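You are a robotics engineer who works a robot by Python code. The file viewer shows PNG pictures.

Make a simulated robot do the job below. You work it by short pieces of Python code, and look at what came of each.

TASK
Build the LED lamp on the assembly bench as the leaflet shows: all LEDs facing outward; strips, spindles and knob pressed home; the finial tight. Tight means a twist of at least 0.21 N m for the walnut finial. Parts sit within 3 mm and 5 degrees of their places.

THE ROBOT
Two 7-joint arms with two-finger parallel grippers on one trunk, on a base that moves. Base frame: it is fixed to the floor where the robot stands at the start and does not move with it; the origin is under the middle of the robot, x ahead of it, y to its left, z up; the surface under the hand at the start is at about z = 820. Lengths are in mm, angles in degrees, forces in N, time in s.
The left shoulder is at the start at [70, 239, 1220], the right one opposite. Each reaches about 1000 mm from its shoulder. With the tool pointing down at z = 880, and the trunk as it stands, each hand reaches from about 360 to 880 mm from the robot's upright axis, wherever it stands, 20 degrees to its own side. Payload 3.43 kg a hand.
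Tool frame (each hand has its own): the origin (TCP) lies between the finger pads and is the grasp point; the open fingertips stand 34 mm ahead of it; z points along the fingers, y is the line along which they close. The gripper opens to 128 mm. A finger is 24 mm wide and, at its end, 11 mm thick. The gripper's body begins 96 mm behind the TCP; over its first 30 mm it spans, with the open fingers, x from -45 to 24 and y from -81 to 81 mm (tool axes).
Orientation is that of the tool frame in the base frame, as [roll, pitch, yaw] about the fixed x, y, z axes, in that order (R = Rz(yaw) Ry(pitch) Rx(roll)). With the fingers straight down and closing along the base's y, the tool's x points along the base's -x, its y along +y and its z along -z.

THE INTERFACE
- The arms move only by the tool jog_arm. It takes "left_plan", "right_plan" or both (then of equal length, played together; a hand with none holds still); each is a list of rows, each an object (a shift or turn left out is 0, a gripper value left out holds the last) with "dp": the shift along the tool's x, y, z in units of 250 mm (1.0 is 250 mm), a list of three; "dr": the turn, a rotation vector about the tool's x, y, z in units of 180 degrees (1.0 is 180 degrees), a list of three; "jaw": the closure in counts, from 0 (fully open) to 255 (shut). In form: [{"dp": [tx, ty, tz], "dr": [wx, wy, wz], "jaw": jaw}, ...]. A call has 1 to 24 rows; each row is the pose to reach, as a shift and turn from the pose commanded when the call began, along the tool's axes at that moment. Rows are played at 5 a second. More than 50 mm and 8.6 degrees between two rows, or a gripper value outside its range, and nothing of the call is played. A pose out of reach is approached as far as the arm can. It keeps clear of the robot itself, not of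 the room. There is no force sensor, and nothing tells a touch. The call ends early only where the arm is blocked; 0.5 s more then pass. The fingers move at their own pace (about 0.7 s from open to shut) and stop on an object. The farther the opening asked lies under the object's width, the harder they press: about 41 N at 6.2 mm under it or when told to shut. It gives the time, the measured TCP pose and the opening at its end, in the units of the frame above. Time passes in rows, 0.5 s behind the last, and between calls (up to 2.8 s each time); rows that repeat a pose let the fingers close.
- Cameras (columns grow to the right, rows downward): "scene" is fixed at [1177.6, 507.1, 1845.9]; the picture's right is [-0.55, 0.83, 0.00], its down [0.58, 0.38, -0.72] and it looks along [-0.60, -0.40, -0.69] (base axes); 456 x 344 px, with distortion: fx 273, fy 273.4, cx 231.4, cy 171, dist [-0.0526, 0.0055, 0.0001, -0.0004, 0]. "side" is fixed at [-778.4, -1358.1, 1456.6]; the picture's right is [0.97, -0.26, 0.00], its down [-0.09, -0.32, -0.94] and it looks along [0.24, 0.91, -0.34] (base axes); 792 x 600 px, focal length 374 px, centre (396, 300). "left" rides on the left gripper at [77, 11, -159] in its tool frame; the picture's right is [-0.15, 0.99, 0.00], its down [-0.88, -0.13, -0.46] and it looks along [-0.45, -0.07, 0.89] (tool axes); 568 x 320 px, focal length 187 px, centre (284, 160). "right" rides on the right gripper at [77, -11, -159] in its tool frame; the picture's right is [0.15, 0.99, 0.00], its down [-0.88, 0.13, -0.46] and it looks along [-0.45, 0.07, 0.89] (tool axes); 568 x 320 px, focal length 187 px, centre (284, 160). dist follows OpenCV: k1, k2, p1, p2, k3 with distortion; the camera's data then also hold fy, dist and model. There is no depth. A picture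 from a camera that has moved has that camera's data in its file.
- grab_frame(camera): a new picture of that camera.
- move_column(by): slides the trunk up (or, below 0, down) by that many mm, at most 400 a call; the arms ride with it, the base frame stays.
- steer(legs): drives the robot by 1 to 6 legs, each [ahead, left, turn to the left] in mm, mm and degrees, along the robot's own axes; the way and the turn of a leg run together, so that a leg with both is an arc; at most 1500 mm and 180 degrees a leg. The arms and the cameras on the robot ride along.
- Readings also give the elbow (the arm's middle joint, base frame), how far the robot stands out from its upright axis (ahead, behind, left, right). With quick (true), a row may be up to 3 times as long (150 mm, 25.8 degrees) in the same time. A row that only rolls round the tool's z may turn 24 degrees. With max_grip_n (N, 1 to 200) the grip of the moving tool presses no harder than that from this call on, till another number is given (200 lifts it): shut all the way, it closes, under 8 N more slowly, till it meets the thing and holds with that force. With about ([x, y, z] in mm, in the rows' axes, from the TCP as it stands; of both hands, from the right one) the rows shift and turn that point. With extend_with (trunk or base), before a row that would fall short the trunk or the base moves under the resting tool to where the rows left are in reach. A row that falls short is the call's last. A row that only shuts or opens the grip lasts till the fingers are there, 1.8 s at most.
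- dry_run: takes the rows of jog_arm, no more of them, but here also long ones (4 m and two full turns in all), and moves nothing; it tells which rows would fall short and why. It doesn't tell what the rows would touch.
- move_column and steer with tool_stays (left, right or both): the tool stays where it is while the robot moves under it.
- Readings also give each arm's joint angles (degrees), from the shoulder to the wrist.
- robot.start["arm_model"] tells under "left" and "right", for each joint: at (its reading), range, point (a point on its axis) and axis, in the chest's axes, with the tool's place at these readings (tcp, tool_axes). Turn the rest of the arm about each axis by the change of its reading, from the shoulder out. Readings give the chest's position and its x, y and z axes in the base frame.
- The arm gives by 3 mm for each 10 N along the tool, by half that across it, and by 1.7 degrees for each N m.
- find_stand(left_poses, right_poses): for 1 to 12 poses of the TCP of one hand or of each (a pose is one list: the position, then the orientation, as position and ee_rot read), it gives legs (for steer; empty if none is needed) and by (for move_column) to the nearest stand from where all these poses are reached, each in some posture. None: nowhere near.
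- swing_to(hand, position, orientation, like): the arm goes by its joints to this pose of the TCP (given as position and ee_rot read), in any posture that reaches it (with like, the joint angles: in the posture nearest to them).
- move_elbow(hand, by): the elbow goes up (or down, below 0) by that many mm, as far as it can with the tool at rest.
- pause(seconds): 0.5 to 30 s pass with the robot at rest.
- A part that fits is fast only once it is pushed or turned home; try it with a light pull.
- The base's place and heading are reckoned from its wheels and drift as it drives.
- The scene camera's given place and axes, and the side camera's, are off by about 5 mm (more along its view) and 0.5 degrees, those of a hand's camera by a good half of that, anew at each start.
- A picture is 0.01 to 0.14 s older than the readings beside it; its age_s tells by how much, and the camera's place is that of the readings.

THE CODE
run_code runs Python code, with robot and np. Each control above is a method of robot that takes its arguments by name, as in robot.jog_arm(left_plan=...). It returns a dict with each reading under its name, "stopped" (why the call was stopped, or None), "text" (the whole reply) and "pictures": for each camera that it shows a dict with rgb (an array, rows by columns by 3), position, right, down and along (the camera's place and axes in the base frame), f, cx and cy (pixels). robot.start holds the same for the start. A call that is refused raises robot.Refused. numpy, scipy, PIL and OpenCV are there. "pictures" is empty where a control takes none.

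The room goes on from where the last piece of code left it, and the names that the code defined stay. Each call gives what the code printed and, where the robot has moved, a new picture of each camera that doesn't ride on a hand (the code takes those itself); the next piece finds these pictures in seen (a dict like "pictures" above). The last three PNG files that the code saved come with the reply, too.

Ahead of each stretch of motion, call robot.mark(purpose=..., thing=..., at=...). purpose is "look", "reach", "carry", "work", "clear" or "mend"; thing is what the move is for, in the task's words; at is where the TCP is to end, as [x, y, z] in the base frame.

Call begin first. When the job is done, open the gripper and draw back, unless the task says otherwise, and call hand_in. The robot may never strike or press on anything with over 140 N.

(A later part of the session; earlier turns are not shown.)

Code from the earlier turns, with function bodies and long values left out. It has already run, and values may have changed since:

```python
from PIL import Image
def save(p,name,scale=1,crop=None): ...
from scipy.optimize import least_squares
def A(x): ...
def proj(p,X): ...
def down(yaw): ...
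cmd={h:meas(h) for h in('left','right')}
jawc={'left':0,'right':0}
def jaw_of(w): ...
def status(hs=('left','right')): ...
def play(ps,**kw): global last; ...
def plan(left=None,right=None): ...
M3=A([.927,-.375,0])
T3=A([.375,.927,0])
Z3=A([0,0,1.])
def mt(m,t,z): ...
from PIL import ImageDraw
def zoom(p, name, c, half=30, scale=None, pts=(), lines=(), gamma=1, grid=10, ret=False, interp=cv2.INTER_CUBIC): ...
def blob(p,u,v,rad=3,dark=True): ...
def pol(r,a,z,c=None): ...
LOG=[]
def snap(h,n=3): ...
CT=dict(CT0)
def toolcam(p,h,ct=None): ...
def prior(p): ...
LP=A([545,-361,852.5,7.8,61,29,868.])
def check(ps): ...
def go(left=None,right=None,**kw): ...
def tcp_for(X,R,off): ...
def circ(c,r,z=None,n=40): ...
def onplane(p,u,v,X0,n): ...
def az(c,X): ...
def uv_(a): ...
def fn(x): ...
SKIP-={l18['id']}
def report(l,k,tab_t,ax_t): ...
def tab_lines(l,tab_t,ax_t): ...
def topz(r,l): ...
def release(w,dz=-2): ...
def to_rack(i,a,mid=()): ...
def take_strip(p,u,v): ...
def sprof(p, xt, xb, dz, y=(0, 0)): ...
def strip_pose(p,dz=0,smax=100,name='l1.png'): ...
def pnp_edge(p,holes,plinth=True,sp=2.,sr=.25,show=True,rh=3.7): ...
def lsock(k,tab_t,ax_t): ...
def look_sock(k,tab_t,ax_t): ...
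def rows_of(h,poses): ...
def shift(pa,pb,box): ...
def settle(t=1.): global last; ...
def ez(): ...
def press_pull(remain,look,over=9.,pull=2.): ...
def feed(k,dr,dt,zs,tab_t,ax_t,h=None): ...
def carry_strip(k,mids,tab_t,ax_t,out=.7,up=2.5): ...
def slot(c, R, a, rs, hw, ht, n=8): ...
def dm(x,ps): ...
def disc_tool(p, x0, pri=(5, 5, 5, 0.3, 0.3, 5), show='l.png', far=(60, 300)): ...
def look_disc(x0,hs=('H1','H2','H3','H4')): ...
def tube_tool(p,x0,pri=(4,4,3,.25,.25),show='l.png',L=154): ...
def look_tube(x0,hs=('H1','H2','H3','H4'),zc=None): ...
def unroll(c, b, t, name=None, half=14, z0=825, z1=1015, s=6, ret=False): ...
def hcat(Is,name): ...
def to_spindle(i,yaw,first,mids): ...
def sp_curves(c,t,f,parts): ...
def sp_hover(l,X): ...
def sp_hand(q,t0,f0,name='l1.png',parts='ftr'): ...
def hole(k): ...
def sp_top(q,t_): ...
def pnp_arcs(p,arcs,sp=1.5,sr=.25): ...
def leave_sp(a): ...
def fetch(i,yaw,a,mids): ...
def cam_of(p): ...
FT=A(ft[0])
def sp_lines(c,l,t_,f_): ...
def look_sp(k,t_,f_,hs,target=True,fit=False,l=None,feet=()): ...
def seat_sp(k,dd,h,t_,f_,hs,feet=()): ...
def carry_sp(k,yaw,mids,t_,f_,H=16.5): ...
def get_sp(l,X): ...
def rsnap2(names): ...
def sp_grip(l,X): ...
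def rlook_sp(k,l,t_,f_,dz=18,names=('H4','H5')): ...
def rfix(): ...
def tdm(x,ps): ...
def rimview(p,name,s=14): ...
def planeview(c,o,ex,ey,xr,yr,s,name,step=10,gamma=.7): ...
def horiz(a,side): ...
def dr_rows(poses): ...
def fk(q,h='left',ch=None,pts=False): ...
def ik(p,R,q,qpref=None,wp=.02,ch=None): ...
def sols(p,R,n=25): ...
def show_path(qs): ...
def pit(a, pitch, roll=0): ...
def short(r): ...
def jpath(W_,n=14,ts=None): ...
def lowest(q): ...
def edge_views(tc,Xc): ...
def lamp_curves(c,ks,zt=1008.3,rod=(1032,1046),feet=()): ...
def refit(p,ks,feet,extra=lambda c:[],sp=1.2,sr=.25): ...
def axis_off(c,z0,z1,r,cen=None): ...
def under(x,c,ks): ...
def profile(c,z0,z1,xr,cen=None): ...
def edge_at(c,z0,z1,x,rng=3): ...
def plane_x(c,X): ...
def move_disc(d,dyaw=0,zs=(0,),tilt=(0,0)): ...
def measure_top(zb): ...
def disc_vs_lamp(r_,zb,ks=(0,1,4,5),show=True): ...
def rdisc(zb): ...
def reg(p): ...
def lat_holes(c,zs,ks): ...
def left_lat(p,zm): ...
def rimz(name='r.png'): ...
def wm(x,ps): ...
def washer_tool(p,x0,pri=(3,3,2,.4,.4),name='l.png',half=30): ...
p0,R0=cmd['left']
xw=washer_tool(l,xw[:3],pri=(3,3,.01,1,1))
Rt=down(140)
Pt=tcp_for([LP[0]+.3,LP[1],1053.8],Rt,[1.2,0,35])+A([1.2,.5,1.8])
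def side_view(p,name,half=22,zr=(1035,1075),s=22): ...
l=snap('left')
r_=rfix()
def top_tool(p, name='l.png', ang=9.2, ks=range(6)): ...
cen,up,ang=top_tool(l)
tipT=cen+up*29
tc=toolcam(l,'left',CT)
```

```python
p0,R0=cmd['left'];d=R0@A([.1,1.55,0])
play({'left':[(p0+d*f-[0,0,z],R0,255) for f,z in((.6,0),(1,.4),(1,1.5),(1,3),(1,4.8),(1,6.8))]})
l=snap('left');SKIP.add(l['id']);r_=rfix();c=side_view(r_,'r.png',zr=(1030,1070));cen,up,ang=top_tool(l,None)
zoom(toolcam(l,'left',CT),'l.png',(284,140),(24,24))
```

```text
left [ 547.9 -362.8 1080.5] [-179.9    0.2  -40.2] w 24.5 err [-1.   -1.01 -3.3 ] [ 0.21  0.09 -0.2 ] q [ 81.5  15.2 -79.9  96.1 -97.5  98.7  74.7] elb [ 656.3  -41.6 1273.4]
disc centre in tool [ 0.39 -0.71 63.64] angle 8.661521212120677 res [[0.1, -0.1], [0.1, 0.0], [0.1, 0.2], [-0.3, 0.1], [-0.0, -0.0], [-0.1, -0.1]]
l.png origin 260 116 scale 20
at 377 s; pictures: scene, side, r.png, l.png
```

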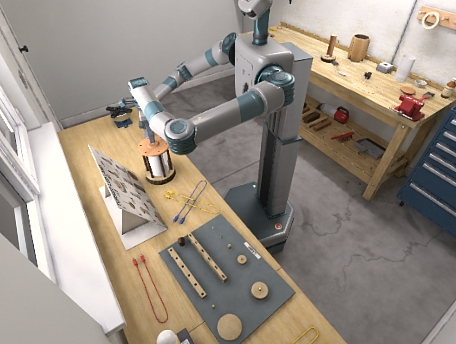

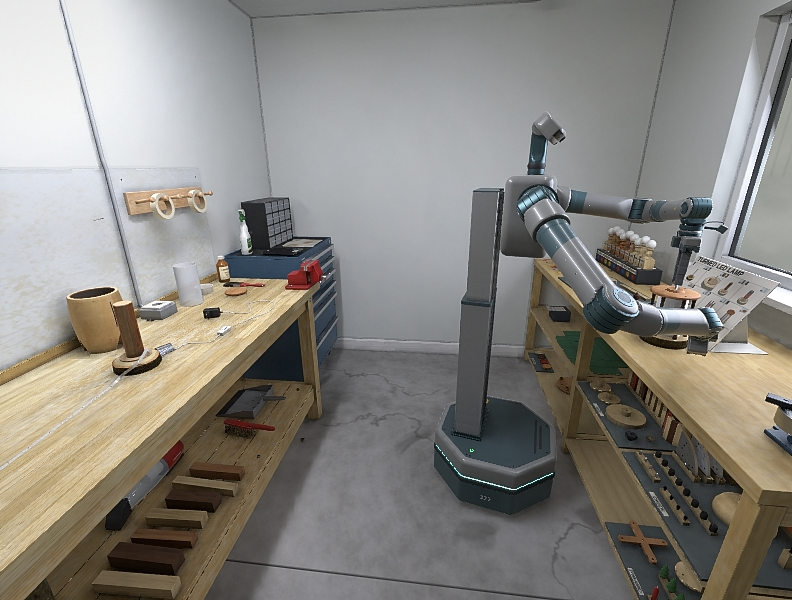

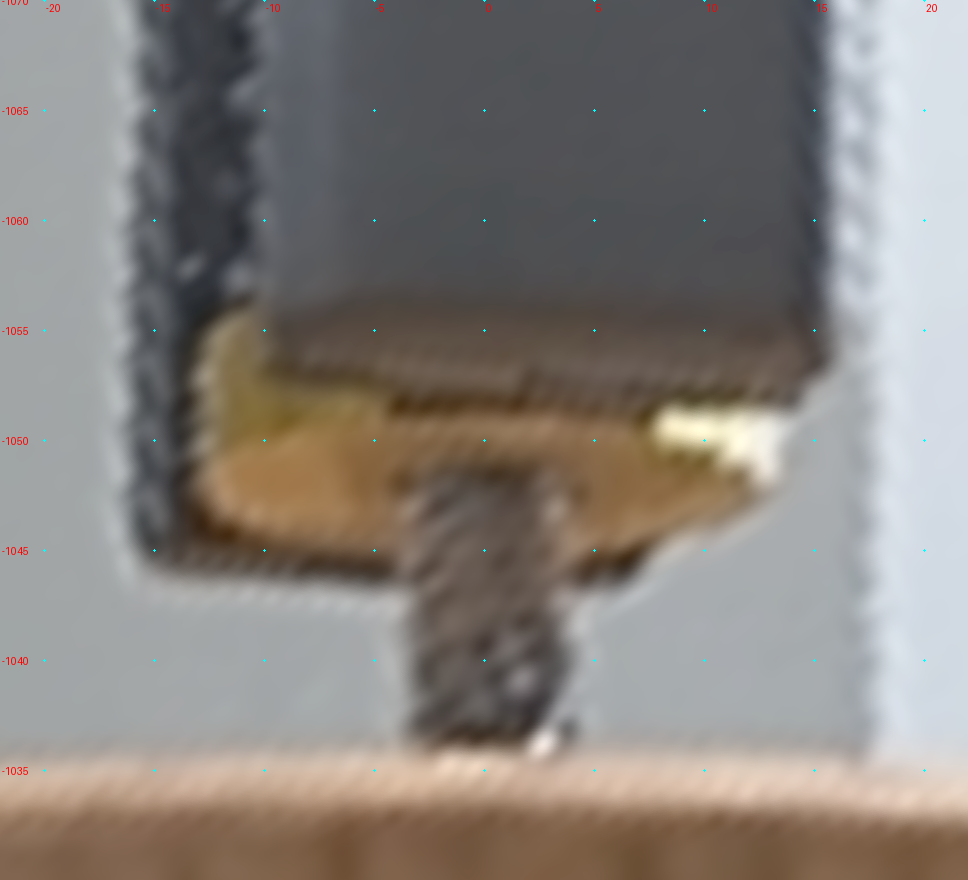

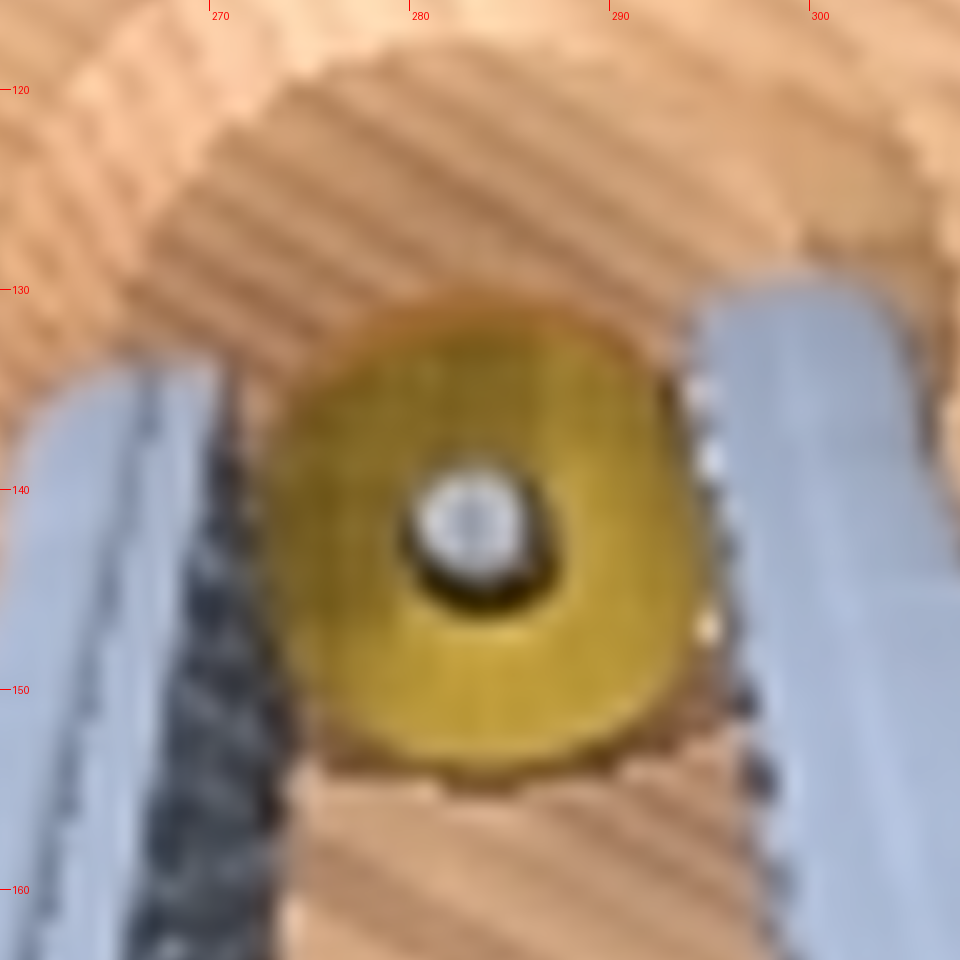

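```python
p0,R0=cmd['left'];d=R0@A([0,-.45,0])
play({'left':[(p0+d-[0,0,z],R0,255) for z in(2,5,8.5,12,15,17.5,19,19.8)]})
l=snap('left');SKIP.add(l['id']);r_=rfix();c=side_view(r_,'r.png',zr=(1025,1065));cen,up,ang=top_tool(l,None)
zoom(toolcam(l,'left',CT),'l.png',(284,140),(24,24))
```

```text
left [ 548.9 -362.9 1062.1] [-179.9    0.2  -40.1] w 24.5 err [-0.28 -1.46 -1.9 ] [ 0.21  0.09 -0.1 ] q [ 80.   15.2 -80.9  95.9 -99.1  97.4  74.5] elb [ 655.3  -42.6 1265.6]
disc centre in tool [ 0.84 -0.42 43.64] angle 8.835859617288207 res [[0.1, 0.1], [-0.0, 0.0], [0.2, -0.0], [-0.4, 0.1], [0.0, 0.0], [-0.1, -0.2]]
l.png origin 260 116 scale 20
at 379 s; pictures: scene, side, r.png, l.png
```

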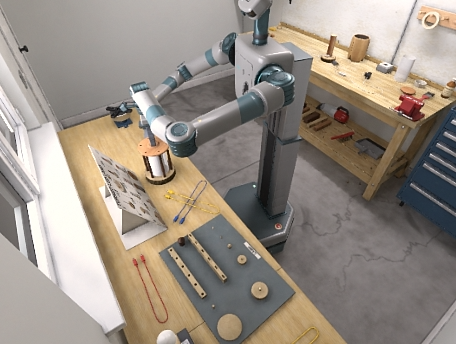

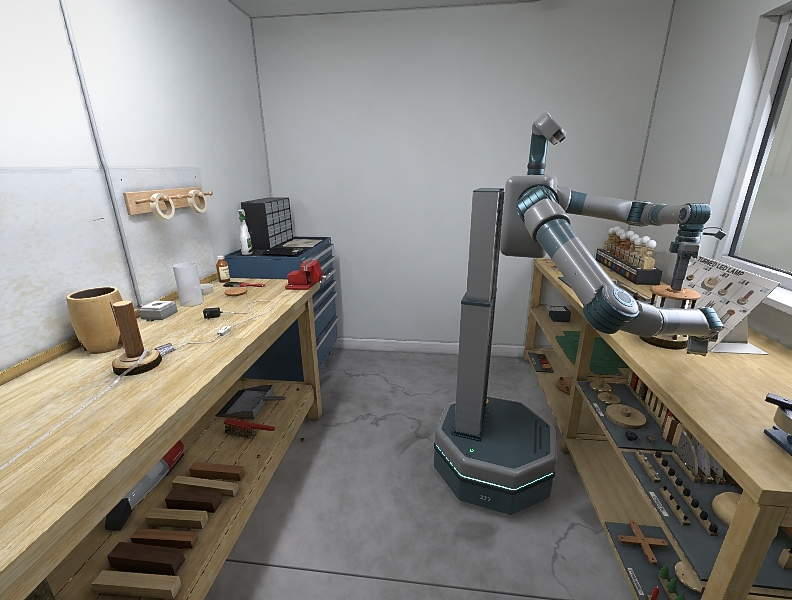

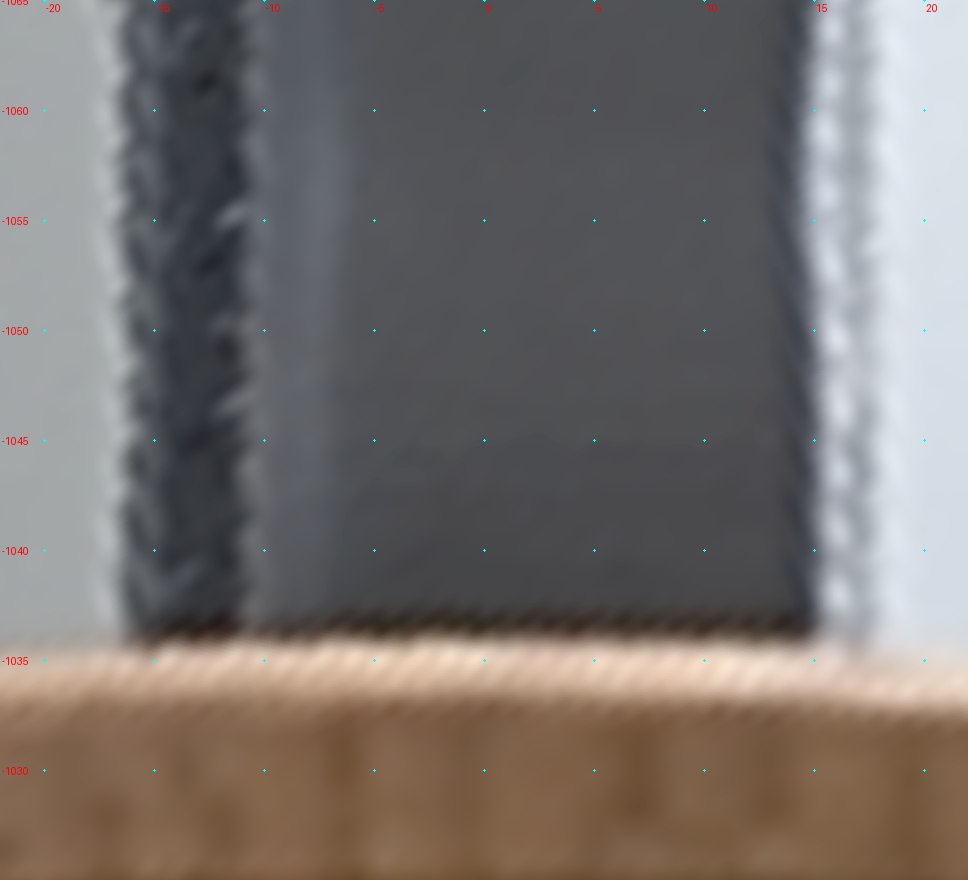

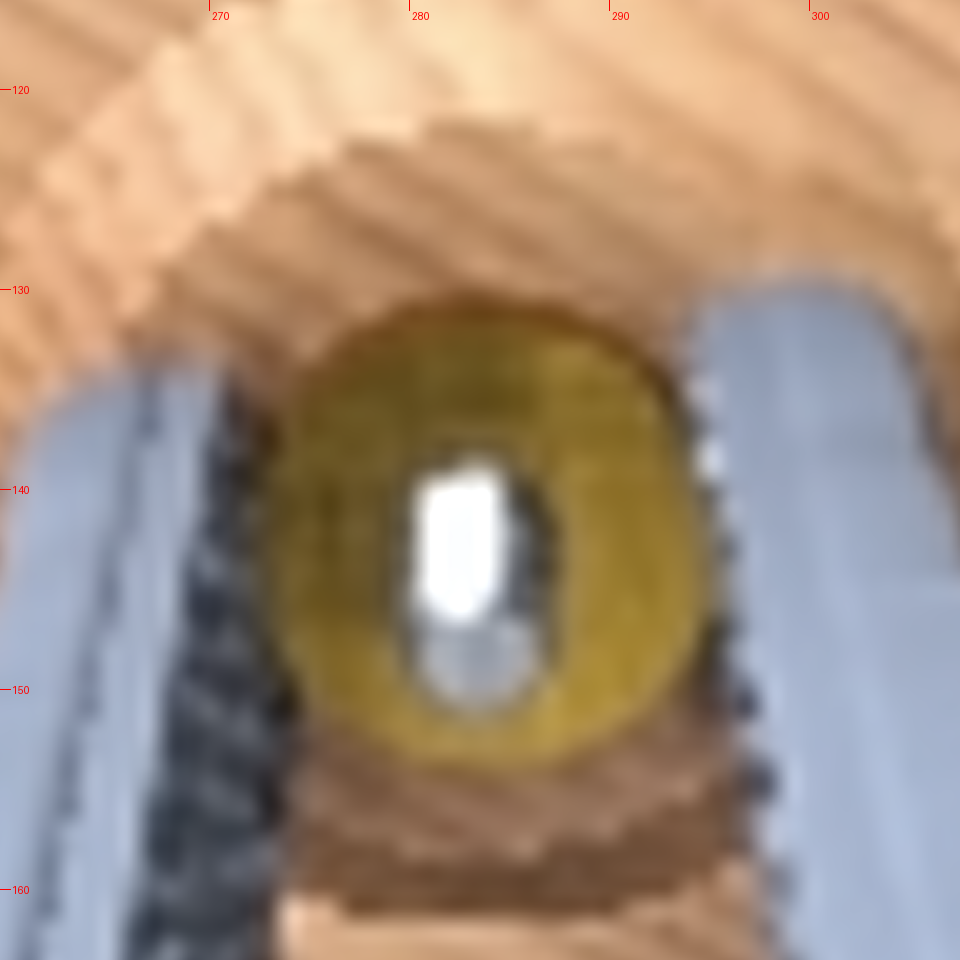

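```python
status()
print(cmd)
```

```text
left [ 548.9 -362.9 1062.1] [-179.9    0.2  -40.1] w 24.5 err [-0.28 -1.46 -1.9 ] [ 0.21  0.09 -0.1 ] q [ 80.   15.2 -80.9  95.9 -99.1  97.4  74.5] elb [ 655.3  -42.6 1265.6]
right [ 473.5 -524.7  894.7] [126.1   5.2 130. ] w 4.8 err [-1.1 -0.6 -0.3] [ 0.35  0.11 -0.08] q [  39.7   48.5  -60.3   93.1  -78.8   40.1 -152.9] elb [ -12.7 -625.8 1109. ]
{'left': (array([ 549.18, -361.44, 1064.  ]), array([[ 0.77, -0.64,  0.  ],
       [-0.64, -0.77,  0.  ],
       [ 0.  ,  0.  , -1.  ]])), 'right': (array([ 474.6, -524.1,  895. ]), array([[-0.64,  0.4 ,  0.65],
       [ 0.76,  0.44,  0.48],
       [-0.1 ,  0.8 , -0.59]]))}
at 379 s; pictures: none, as the robot has not moved
```

```python
import os
print(sorted(os.listdir('.')))
r=rfix();c=side_view(r,'w0.png',half=25,zr=(1020,1065),s=16)
```

```text
['.link', '.mark', '.new', '.shown', 'a.png', 'b.png', 'c.png', 'd.png', 'f1.png', 'full.png', 'h1.png', 'h2.png', 'l.png', 'l1.png', 'l2.png', 'l3.png', 'l3b.png', 'now.json', 'p1.png', 'p2.png', 'pics', 'printed.txt', 'r.png', 'r0.png', 'r1.png', 'r2.png', 's.png', 't.png', 't0.png', 't1.png', 'w1.png', 'w2.png']
at 379 s; pictures: w0.png
```

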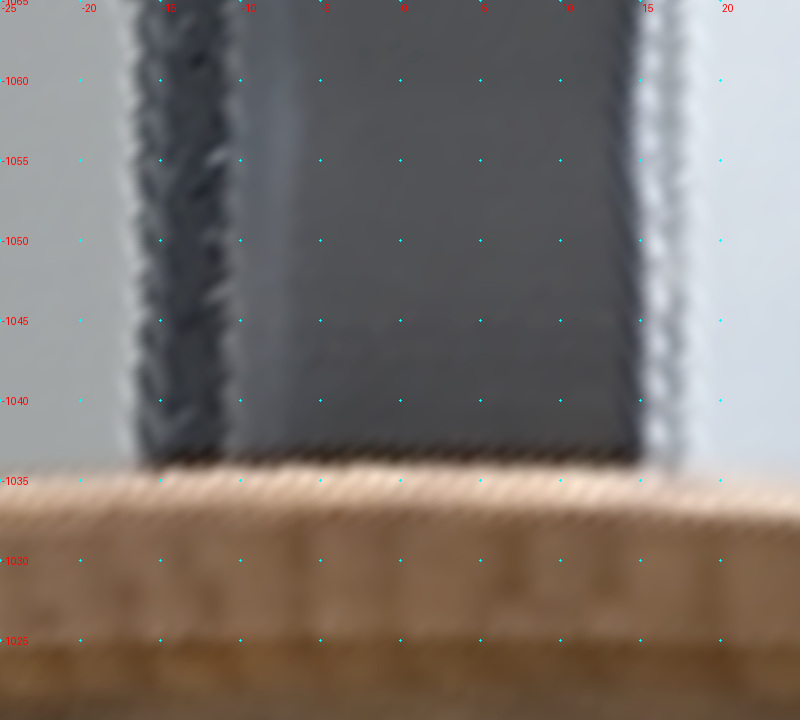

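```python
l=snap('left')
Image.fromarray(l['rgb']).resize((1136,640),Image.BICUBIC).save('w3.png')
zoom(l,'w4.png',(284,122),50)
print(len(LOG)); print(sorted(os.listdir('pics'))[:20], len(os.listdir('pics')))
for i,p in enumerate(LOG[:30]):
    print(i,p['h'],p['read'][0], p['read'][1][:,2].round(2))
```

```text
w4.png origin 234 72 scale 10
209
['000_left.json', '000_left.png', '000_right.json', '000_right.png', '000_scene.json', '000_scene.png', '000_side.json', '000_side.png', '001_scene.json', '001_scene.png', '001_side.json', '001_side.png', '002_left.json', '002_left.png', '003_right.json', '003_right.png', '006_left.json', '006_left.png', '007_right.json', '007_right.png'] 1704
0 left [ 659.2  -19.  1076.8] [ 0.07 -0.05 -1.  ]
1 right [ 474.  -523.7  897.5] [ 0.65  0.48 -0.59]
2 left [ 677.6  158.7 1062.7] [ 0.07 -0.14 -0.99]
3 left [ 576.9 -160.9 1258.8] [-0.  0. -1.]
4 right [ 350.3 -464.3 1192.7] [-0. -0. -1.]
5 left [680.  207.7 912.5] [ 0.18 -0.18 -0.97]
6 left [681.9 205.3 864.6] [ 0.19 -0.17 -0.97]
7 left [ 484.9 -331.9  915.2] [ 0.19 -0.18 -0.97]
8 right [ 473.7 -526.   895.2] [ 0.65  0.48 -0.59]
9 left [ 484.8 -332.   902.5] [ 0.19 -0.18 -0.97]
10 right [ 473.3 -523.8  895.9] [ 0.65  0.48 -0.59]
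11 left [ 485.  -334.2  895.7] [ 0.19 -0.17 -0.97]
12 right [ 473.8 -525.3  896. ] [ 0.65  0.48 -0.59]
13 left [ 483.4 -334.2  890.4] [ 0.19 -0.18 -0.97]
14 right [ 472.9 -524.3  896. ] [ 0.65  0.48 -0.59]
15 left [ 483.2 -334.   891. ] [ 0.18 -0.17 -0.97]
16 right [ 474.  -525.6  896.3] [ 0.65  0.48 -0.59]
17 left [ 938.1  268.2 1010.7] [-0.  0. -1.]
18 right [ 474.3 -523.5  896. ] [ 0.65  0.48 -0.59]
19 left [938.8 270.2 958.2] [-0.  0. -1.]
20 left [ 548.5 -362.4 1186.8] [-0.    0.01 -1.  ]
21 right [ 474.  -524.9  895.8] [ 0.65  0.48 -0.59]
22 left [ 549.9 -362.3 1175.6] [-0.    0.01 -1.  ]
23 right [ 474.  -525.1  895.8] [ 0.65  0.48 -0.59]
24 left [ 548.3 -362.5 1157.5] [ 0.  0. -1.]
25 right [ 473.3 -525.4  896.7] [ 0.65  0.48 -0.59]
26 left [ 550.3 -363.  1150.7] [ 0.  0. -1.]
27 right [ 474.6 -524.9  895.7] [ 0.65  0.48 -0.59]
28 left [ 549.2 -362.7  988.4] [ 0. -0. -1.]
29 right [ 472.7 -524.5  896.3] [ 0.65  0.48 -0.59]
at 379 s; pictures: w3.png, w4.png
```

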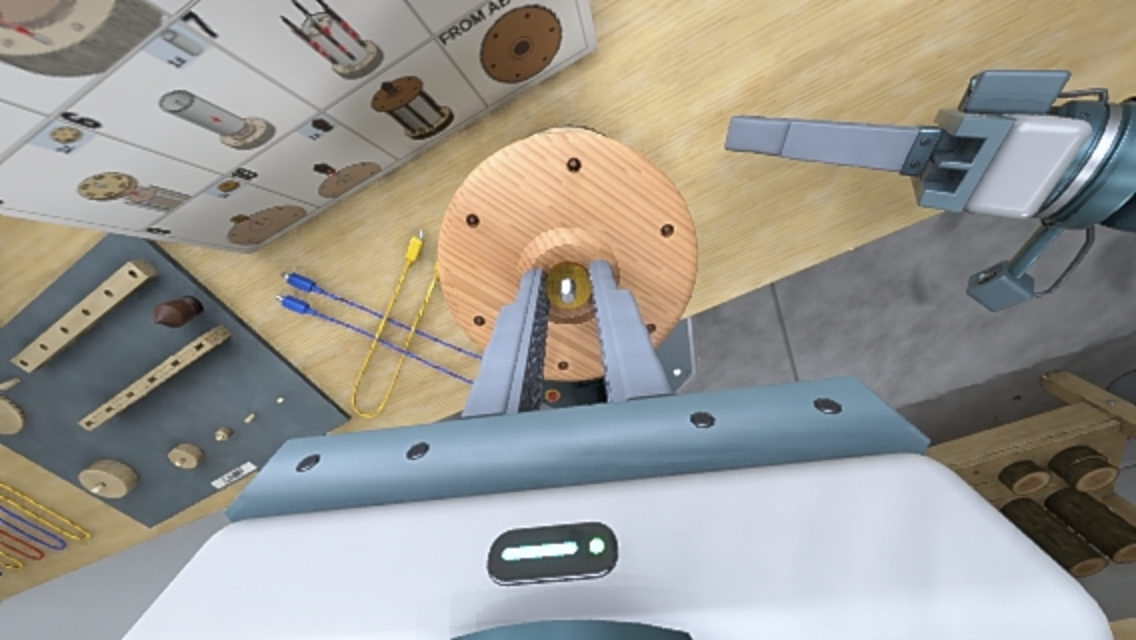

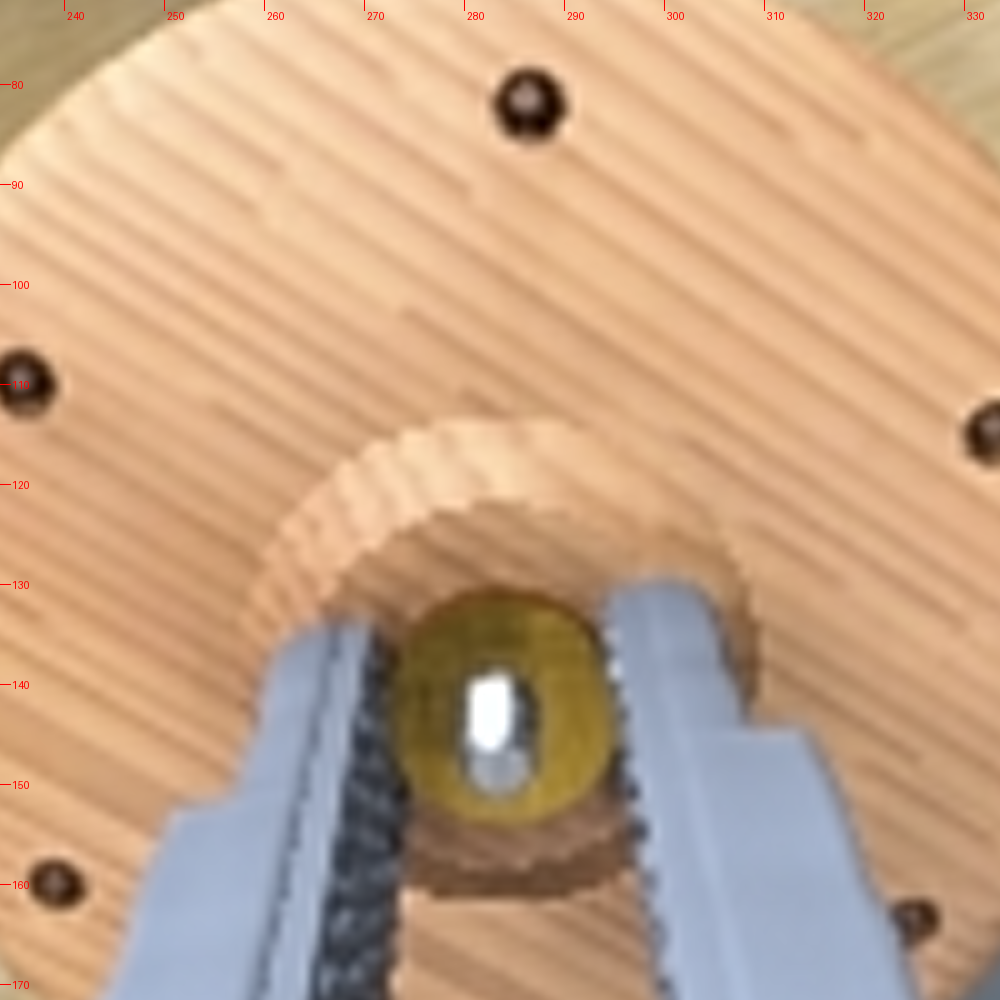

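```python
ims=[]
def leaf(p,s=5,xr=(-230,180),name=None):
    c=cam_of(p)
    top=mt(860,0,1102);bot=mt(758,0,822);ey=(bot-top)/np.linalg.norm(bot-top)
    return planeview(c,top,-T3,ey,xr,(-10,310),s,name,step=50,gamma=1)
leaf(l,2.6,(-180,230),'w5.png')
r=LOG[-2]
leaf(dict(r,c=r['c']) if 'c' in r else r,2.6,(-180,230),'w6.png')
zoom(l,'w7.png',(175,80),(55,45),gamma=.9)
```

```text
w7.png origin 120 35 scale 9
at 379 s; pictures: w5.png, w6.png, w7.png
```

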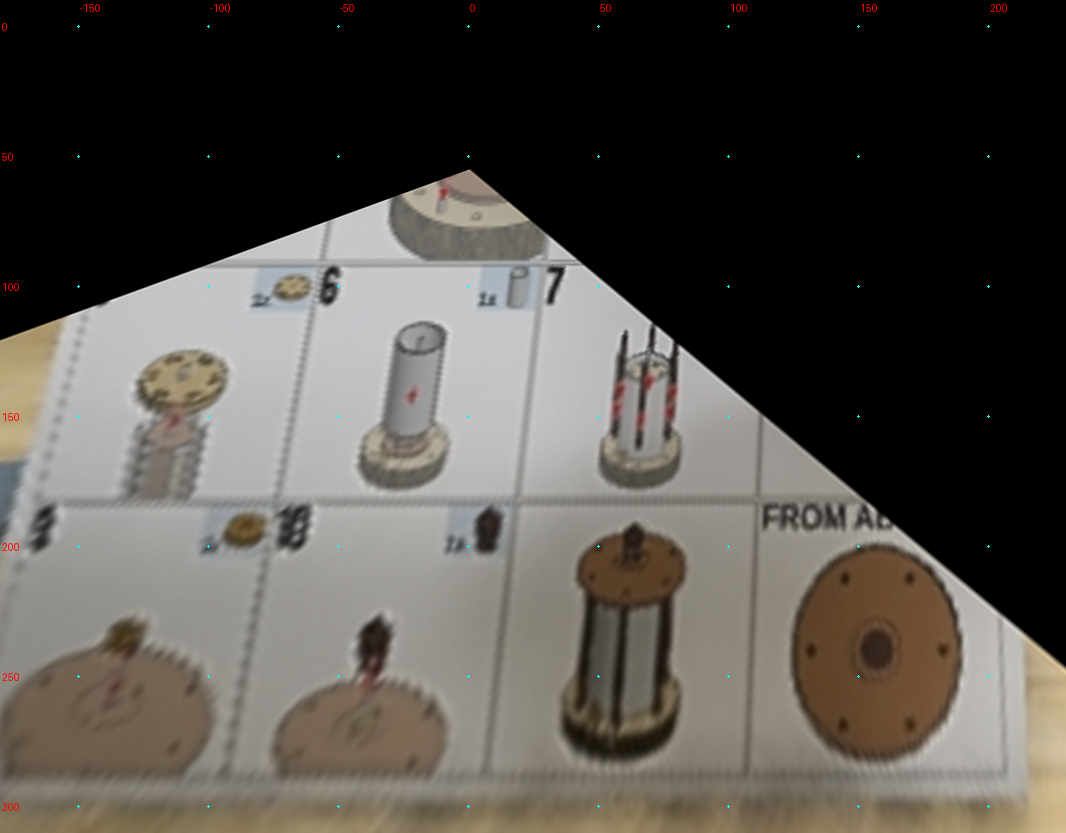

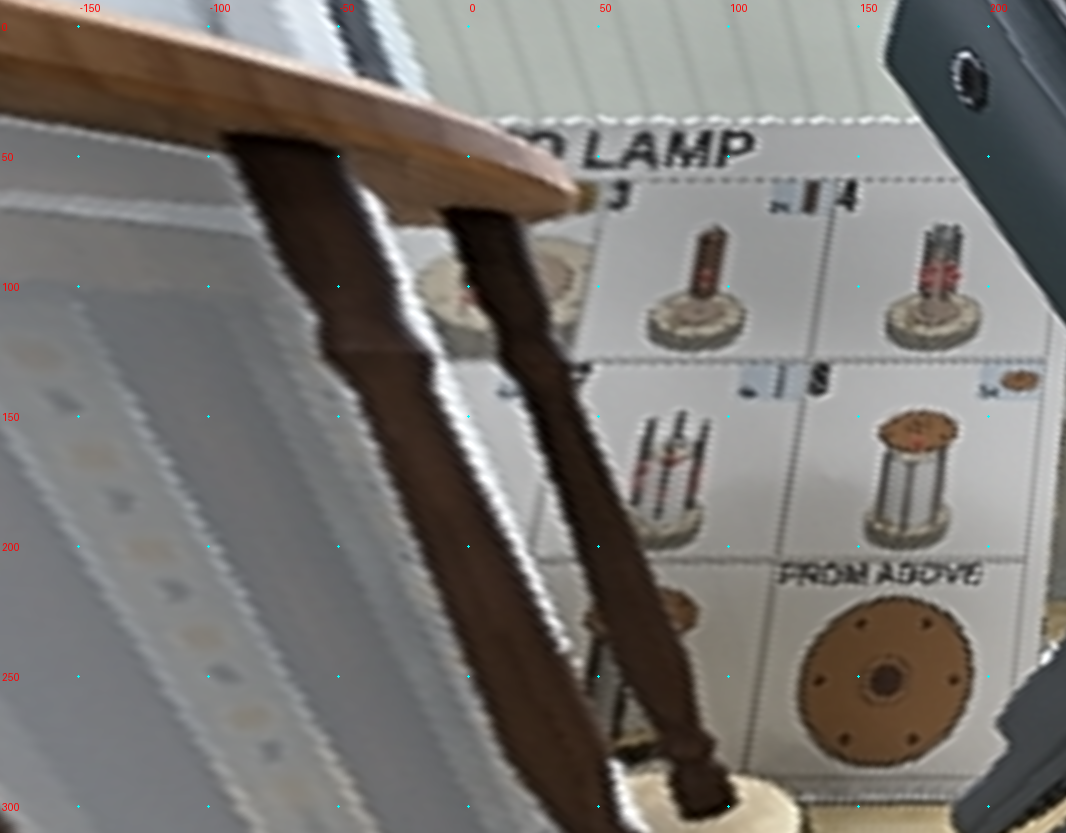

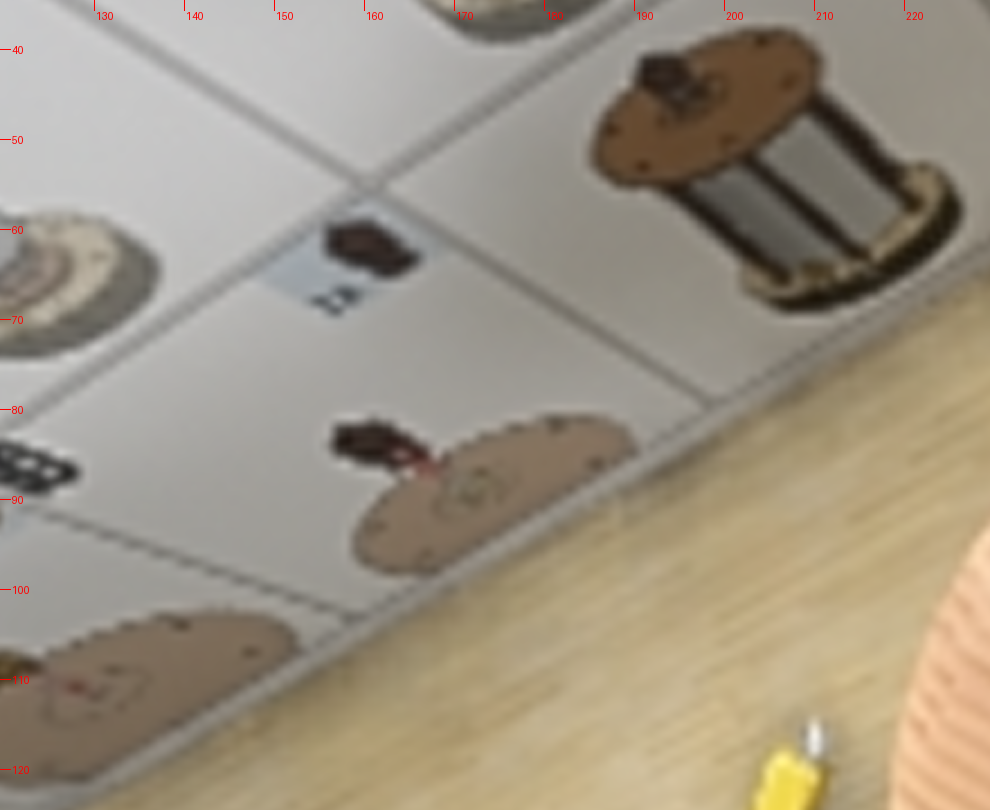

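```python
print(FT)
F0=A([FT[0],FT[1],850.])
cand=[]
for p in LOG:
    if p['h']!='left': continue
    c=cam_of(p);d=F0-c['position'];uv=proj(c,F0)[0]
    if d@c['along']>0 and 15<uv[0]<553 and 15<uv[1]<260:
        cand.append((np.linalg.norm(d),p['id'],np.degrees(np.arcsin(-d[2]/np.linalg.norm(d))),az(c,F0),uv))
cand.sort(key=lambda x:x[0])
for c in cand[:30]: print(round(c[0]),c[1],round(c[2]),round(c[3]),c[4].round())
ims=[]
for d,i,el,a,uv in cand[:12]:
    c=cam_of(LOG[i]);I=planeview(c,[FT[0],FT[1],0],uv_(a+90),-Z3,(-25,25),(-890,-810),6,None,step=10,gamma=.6);ImageDraw.Draw(I).text((100,460),f'{i} el{el:.0f}',fill=(255,255,0));ims.append(I)
W=Image.new('RGB',(1800,960))
for k,I in enumerate(ims): W.paste(I,((k%6)*300,(k//6)*480))
W.save('w8.png')
```

```text
[804.2    8.26 871.06]
242 199 46 44 [443. 133.]
267 197 50 43 [426. 125.]
281 200 55 42 [402. 118.]
296 32 63 156 [284. 158.]
300 45 62 137 [256. 159.]
307 128 83 110 [269.  88.]
311 147 76 91 [230.  69.]
311 57 58 123 [228. 162.]
312 136 76 92 [243.  96.]
330 79 53 113 [202. 167.]
337 107 42 123 [45. 59.]
344 30 68 156 [284. 142.]
346 43 66 138 [260. 146.]
353 90 49 106 [173. 169.]
356 55 63 123 [236. 148.]
358 119 52 139 [259. 195.]
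361 126 83 108 [269.  86.]
368 135 78 93 [248.  91.]
368 154 78 67 [258.  17.]
370 146 78 92 [237.  69.]
373 77 58 113 [211. 151.]
378 6 23 125 [267. 246.]
380 98 44 101 [149. 173.]
392 172 51 40 [430. 113.]
393 89 54 106 [189. 155.]
402 5 30 125 [268. 223.]
404 117 57 138 [260. 178.]
417 97 49 100 [165. 158.]
438 171 55 40 [409. 105.]
439 0 60 173 [331. 140.]
at 379 s; pictures: w8.png
```

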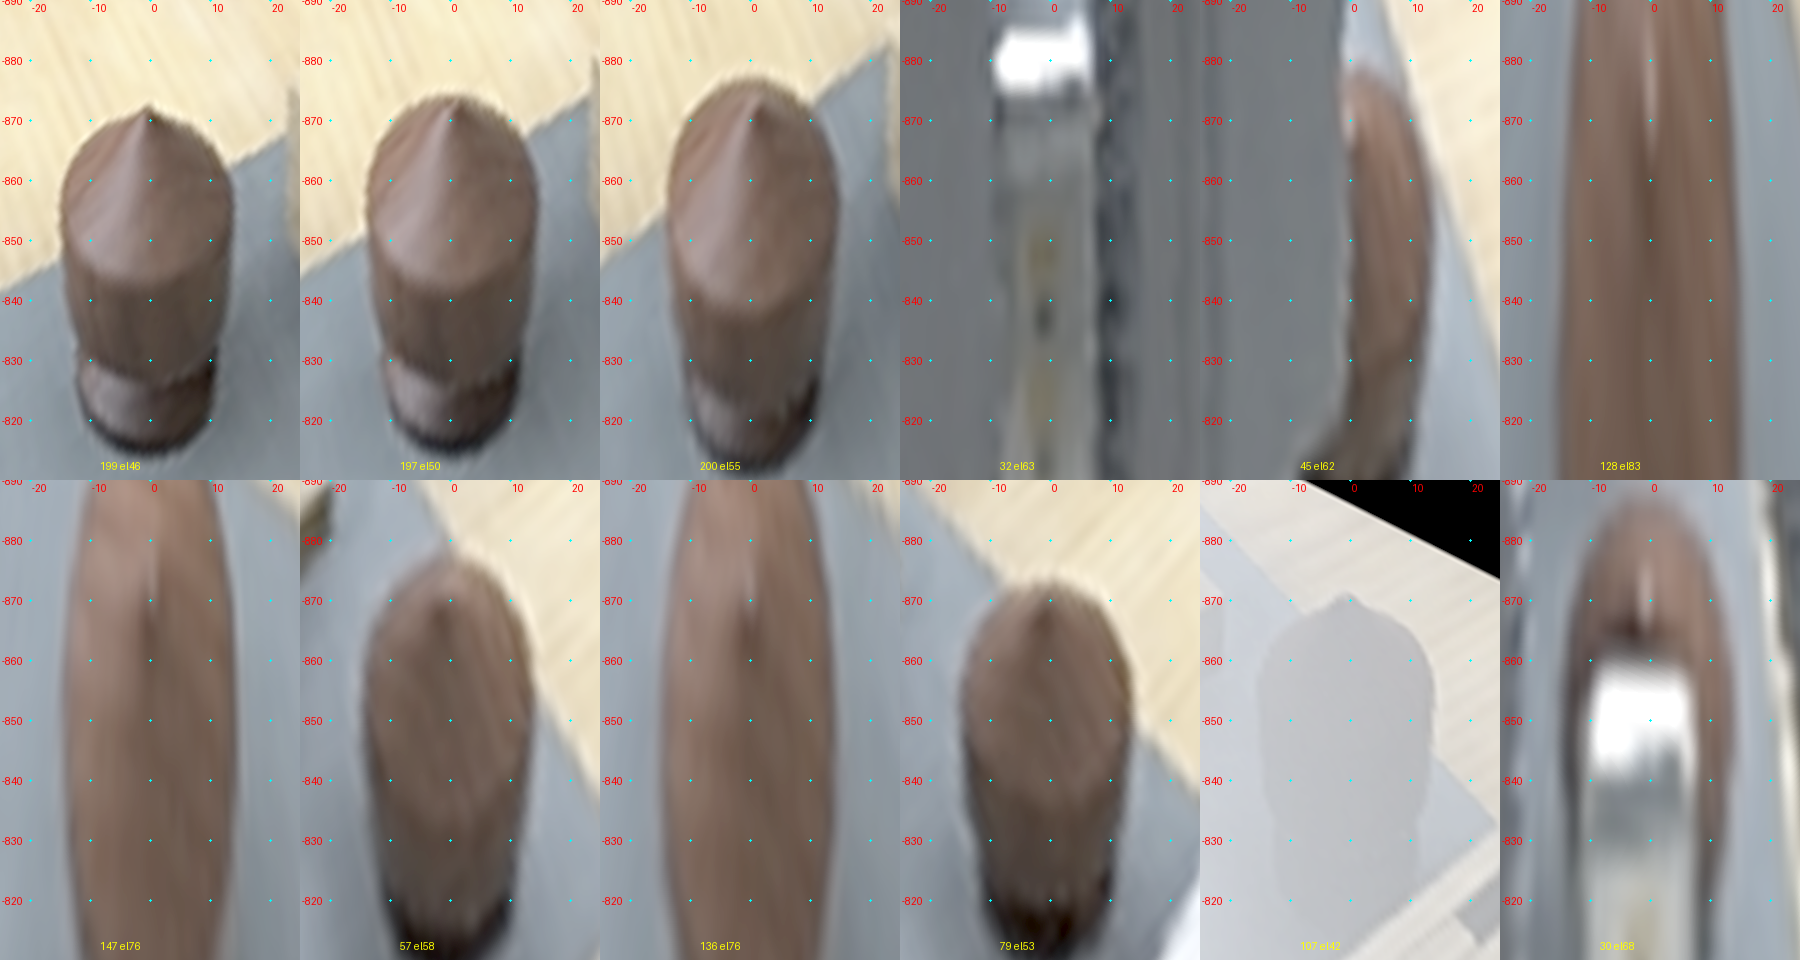

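```python
cand.sort(key=lambda x:x[2])
ims=[]
for d,i,el,a,uv in cand[:10]:
    c=cam_of(LOG[i]);I=planeview(c,[FT[0],FT[1],0],uv_(a+90),-Z3,(-25,25),(-885,-815),7,None,step=10,gamma=.6);ImageDraw.Draw(I).text((100,470),f'{i} el{el:.0f} d{d:.0f}',fill=(255,255,0));ims.append(I)
W=Image.new('RGB',(1750,980))
for k,I in enumerate(ims): W.paste(I,((k%5)*350,(k//5)*490))
W.save('w9.png')
```

```text
at 379 s; pictures: w9.png
```

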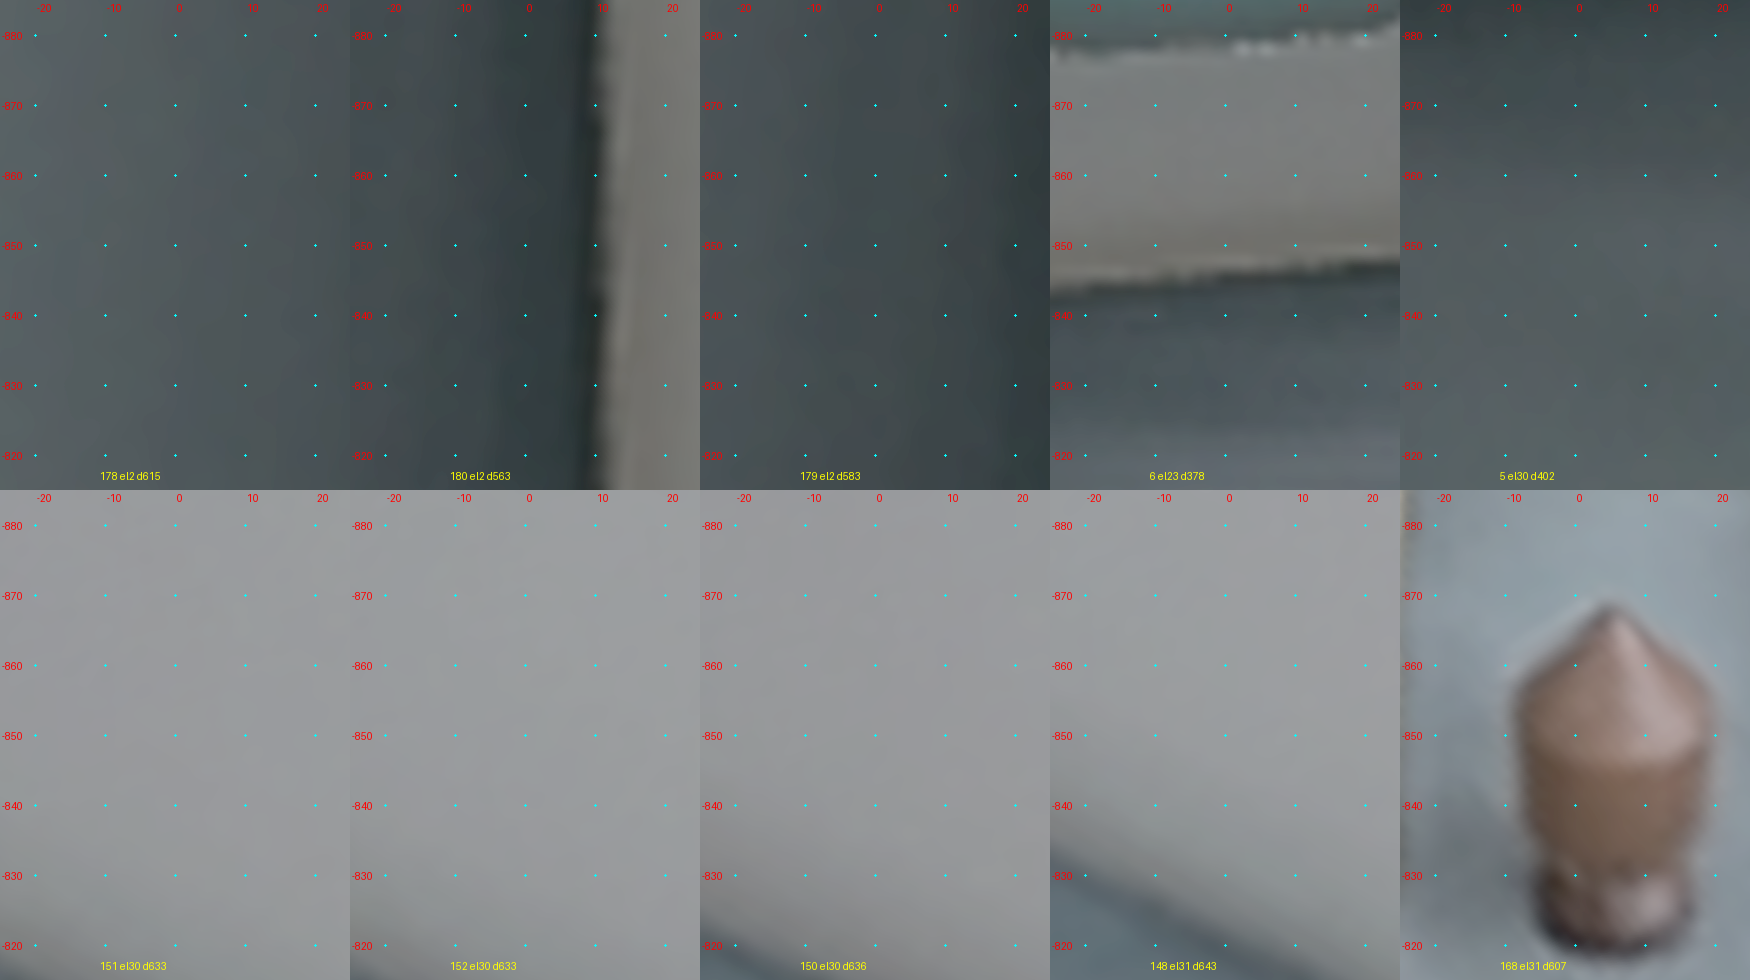

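```python
Ff=A([FT[0],FT[1],0.]);print('finial m,t',Ff@M3,Ff@T3)
ims=[]
for i in (128,147,200):
    c=cam_of(LOG[i]);ims.append(planeview(c,[FT[0],FT[1],856],-T3,-M3,(-75,75),(-75,75),4,None,step=10,gamma=.8))
W=Image.new('RGB',(1800,600))
for k,I in enumerate(ims): W.paste(I,(k*600,0))
W.save('x1.png')
top=mt(860,0,1102);bot=mt(758,0,822)
ims=[]
for i in (0,3,128,200,32,147):
    c=cam_of(LOG[i]);I=Image.fromarray(c['rgb']).copy();d=ImageDraw.Draw(I)
    for t in (170,):
        X=np.linspace(top+T3*t,bot+T3*t,20);ok=(X-c['position'])@c['along']>20
        if ok.sum()>1: d.line([tuple(q) for q in proj(c,X[ok])],fill=(255,0,0))
    ims.append(I)
W=Image.new('RGB',(1704,640))
for k,I in enumerate(ims): W.paste(I,((k%3)*568,(k//3)*320))
W.save('x2.png')
```

```text
finial m,t 742.3937192365563 309.2329358291654
at 379 s; pictures: x1.png, x2.png
```

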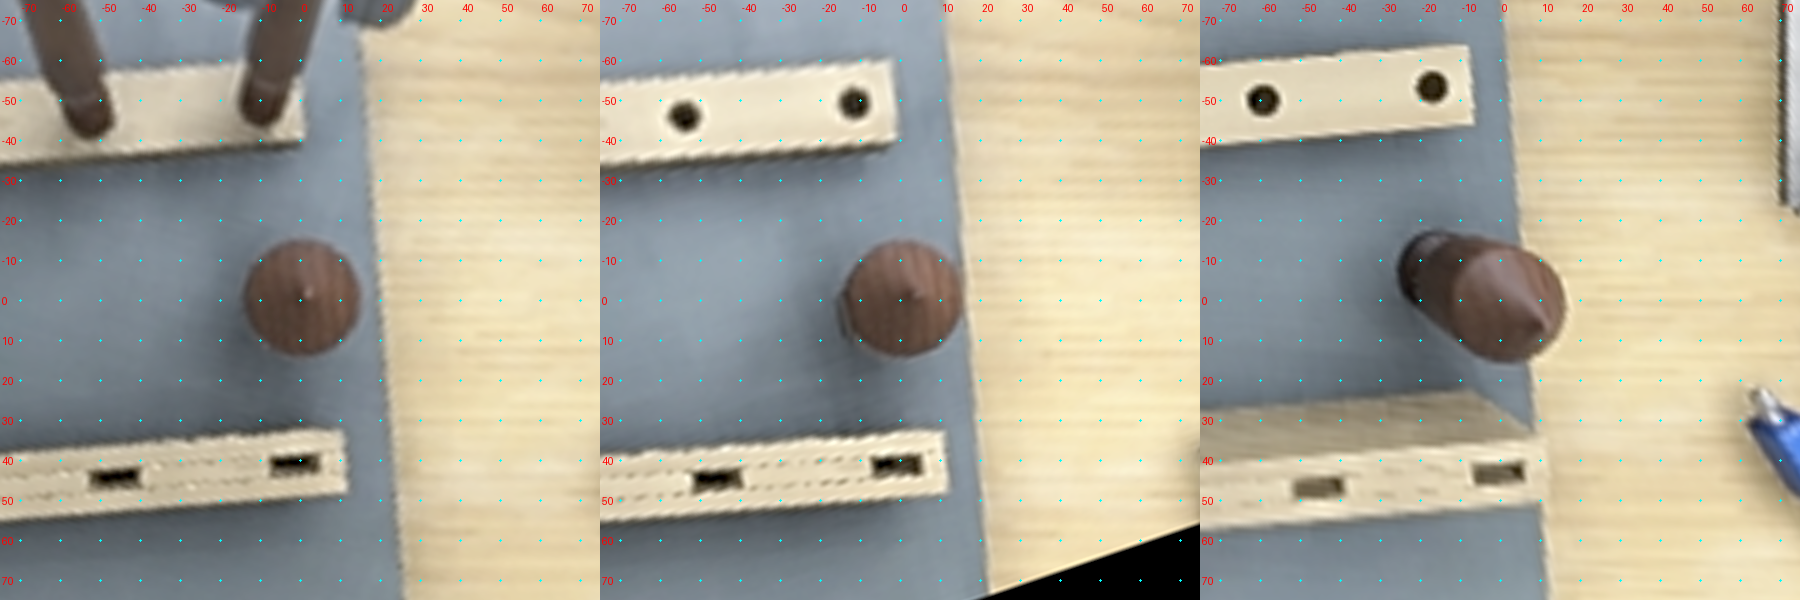

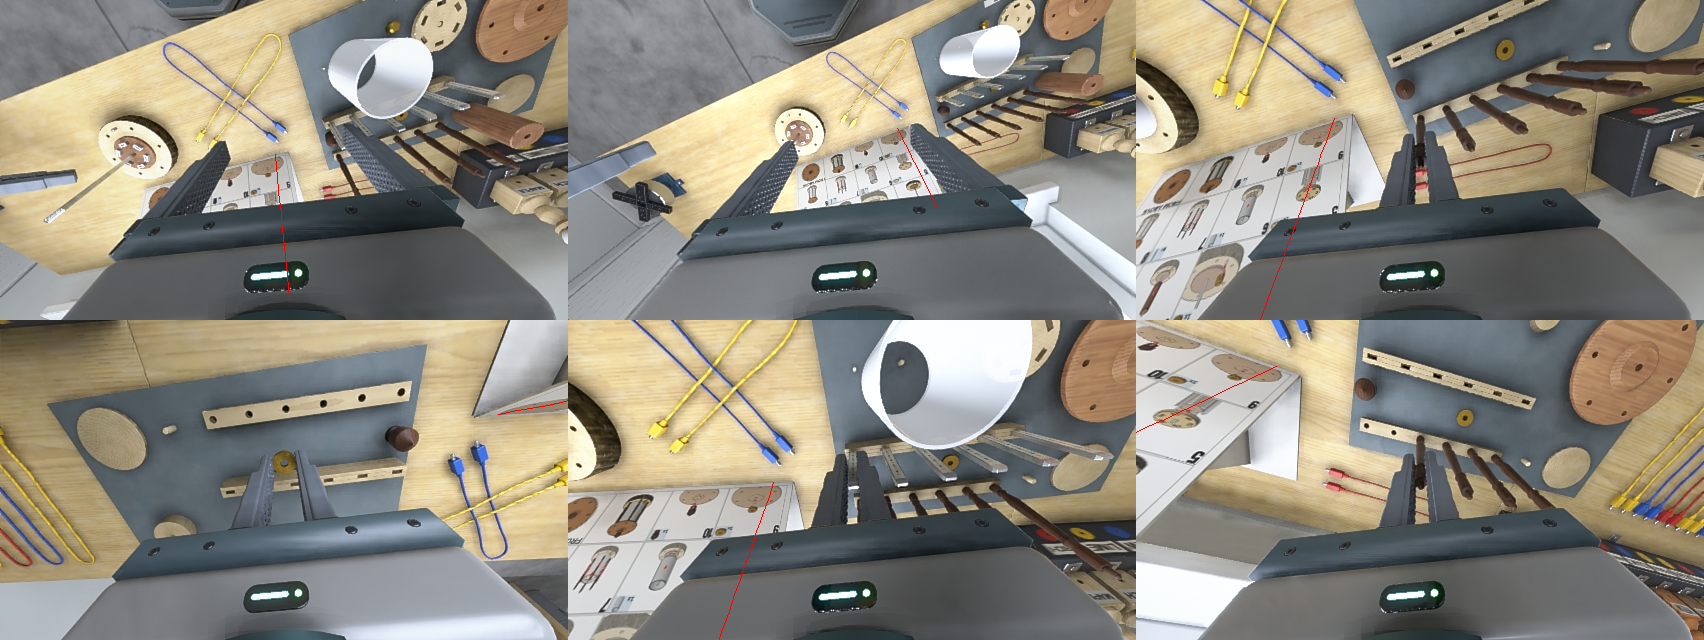

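```python
RF=down(165)
Ph=A([FT[0],FT[1],914.])+[.7,-.3,1.8]
p0,R0=cmd['left'];j0=jawc['left']
jawc['left']=jaw_of(44)
ps=plan(left=[dict(p=p0+[0,0,52],R=R0,v=26,b=18),dict(p=mt(705,190,1070),R=down(158),b=90),dict(p=Ph+[0,0,45],R=RF,b=35),dict(p=Ph,R=RF,v=26)])
jawc['left']=j0
for p,R,j in ps['left']: print(np.round([p@M3,p@T3,p[2]]),end=' ')
check(ps)
robot.mark(purpose='clear',thing='brass washer',at=[float(v) for v in p0+[0,0,50]])
release(44,dz=0)
robot.mark(purpose='reach',thing='walnut finial',at=[float(FT[0]),float(FT[1]),873.])
play(ps);settle(.5)
l=snap('left')
Image.fromarray(l['rgb']).resize((1136,640),Image.BICUBIC).save('x3.png')
zoom(l,'x4.png',(284,135),40)
```

```text
[ 645. -129. 1080.] [ 645. -128. 1106.] [ 652.  -89. 1110.] [ 661.  -45. 1104.] [ 669.    0. 1097.] [ 677.   45. 1091.] [ 686.   89. 1085.] [ 695.  134. 1077.] [ 704.  176. 1062.] [ 714.  216. 1041.] [ 725.  251. 1014.] [735. 284. 984.] [742. 306. 953.] [743. 309. 926.] [743. 309. 916.] left [ 546.8 -362.8 1061.8] [-179.6    0.1  -40. ] w 44.3 err [-2.38 -1.36 -2.2 ] [ 0.37 -0.18 -0.  ] q [ 80.   15.1 -81.   96.  -99.2  97.5  74.6] elb [ 655.3  -42.6 1265.6]
left [804.3   8.6 913.7] [-179.9    0.3  -15.1] w 44.3 err [-0.6   0.64 -2.1 ] [ 0.17  0.26 -0.1 ] q [  63.5   60.8  -79.7   93.3 -103.6   78.    53. ] elb [ 651.2  299.  1230.1]
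left [804.4   8.6 913.8] [-179.9    0.2  -15. ] w 44.3 err [-0.5   0.64 -2.  ] [ 0.15  0.17 -0.  ] q [  63.5   60.8  -79.7   93.3 -103.6   77.9   53. ] elb [ 651.2  299.  1230.1]
x4.png origin 244 95 scale 12
at 384 s; pictures: scene, side, x3.png, x4.png
```

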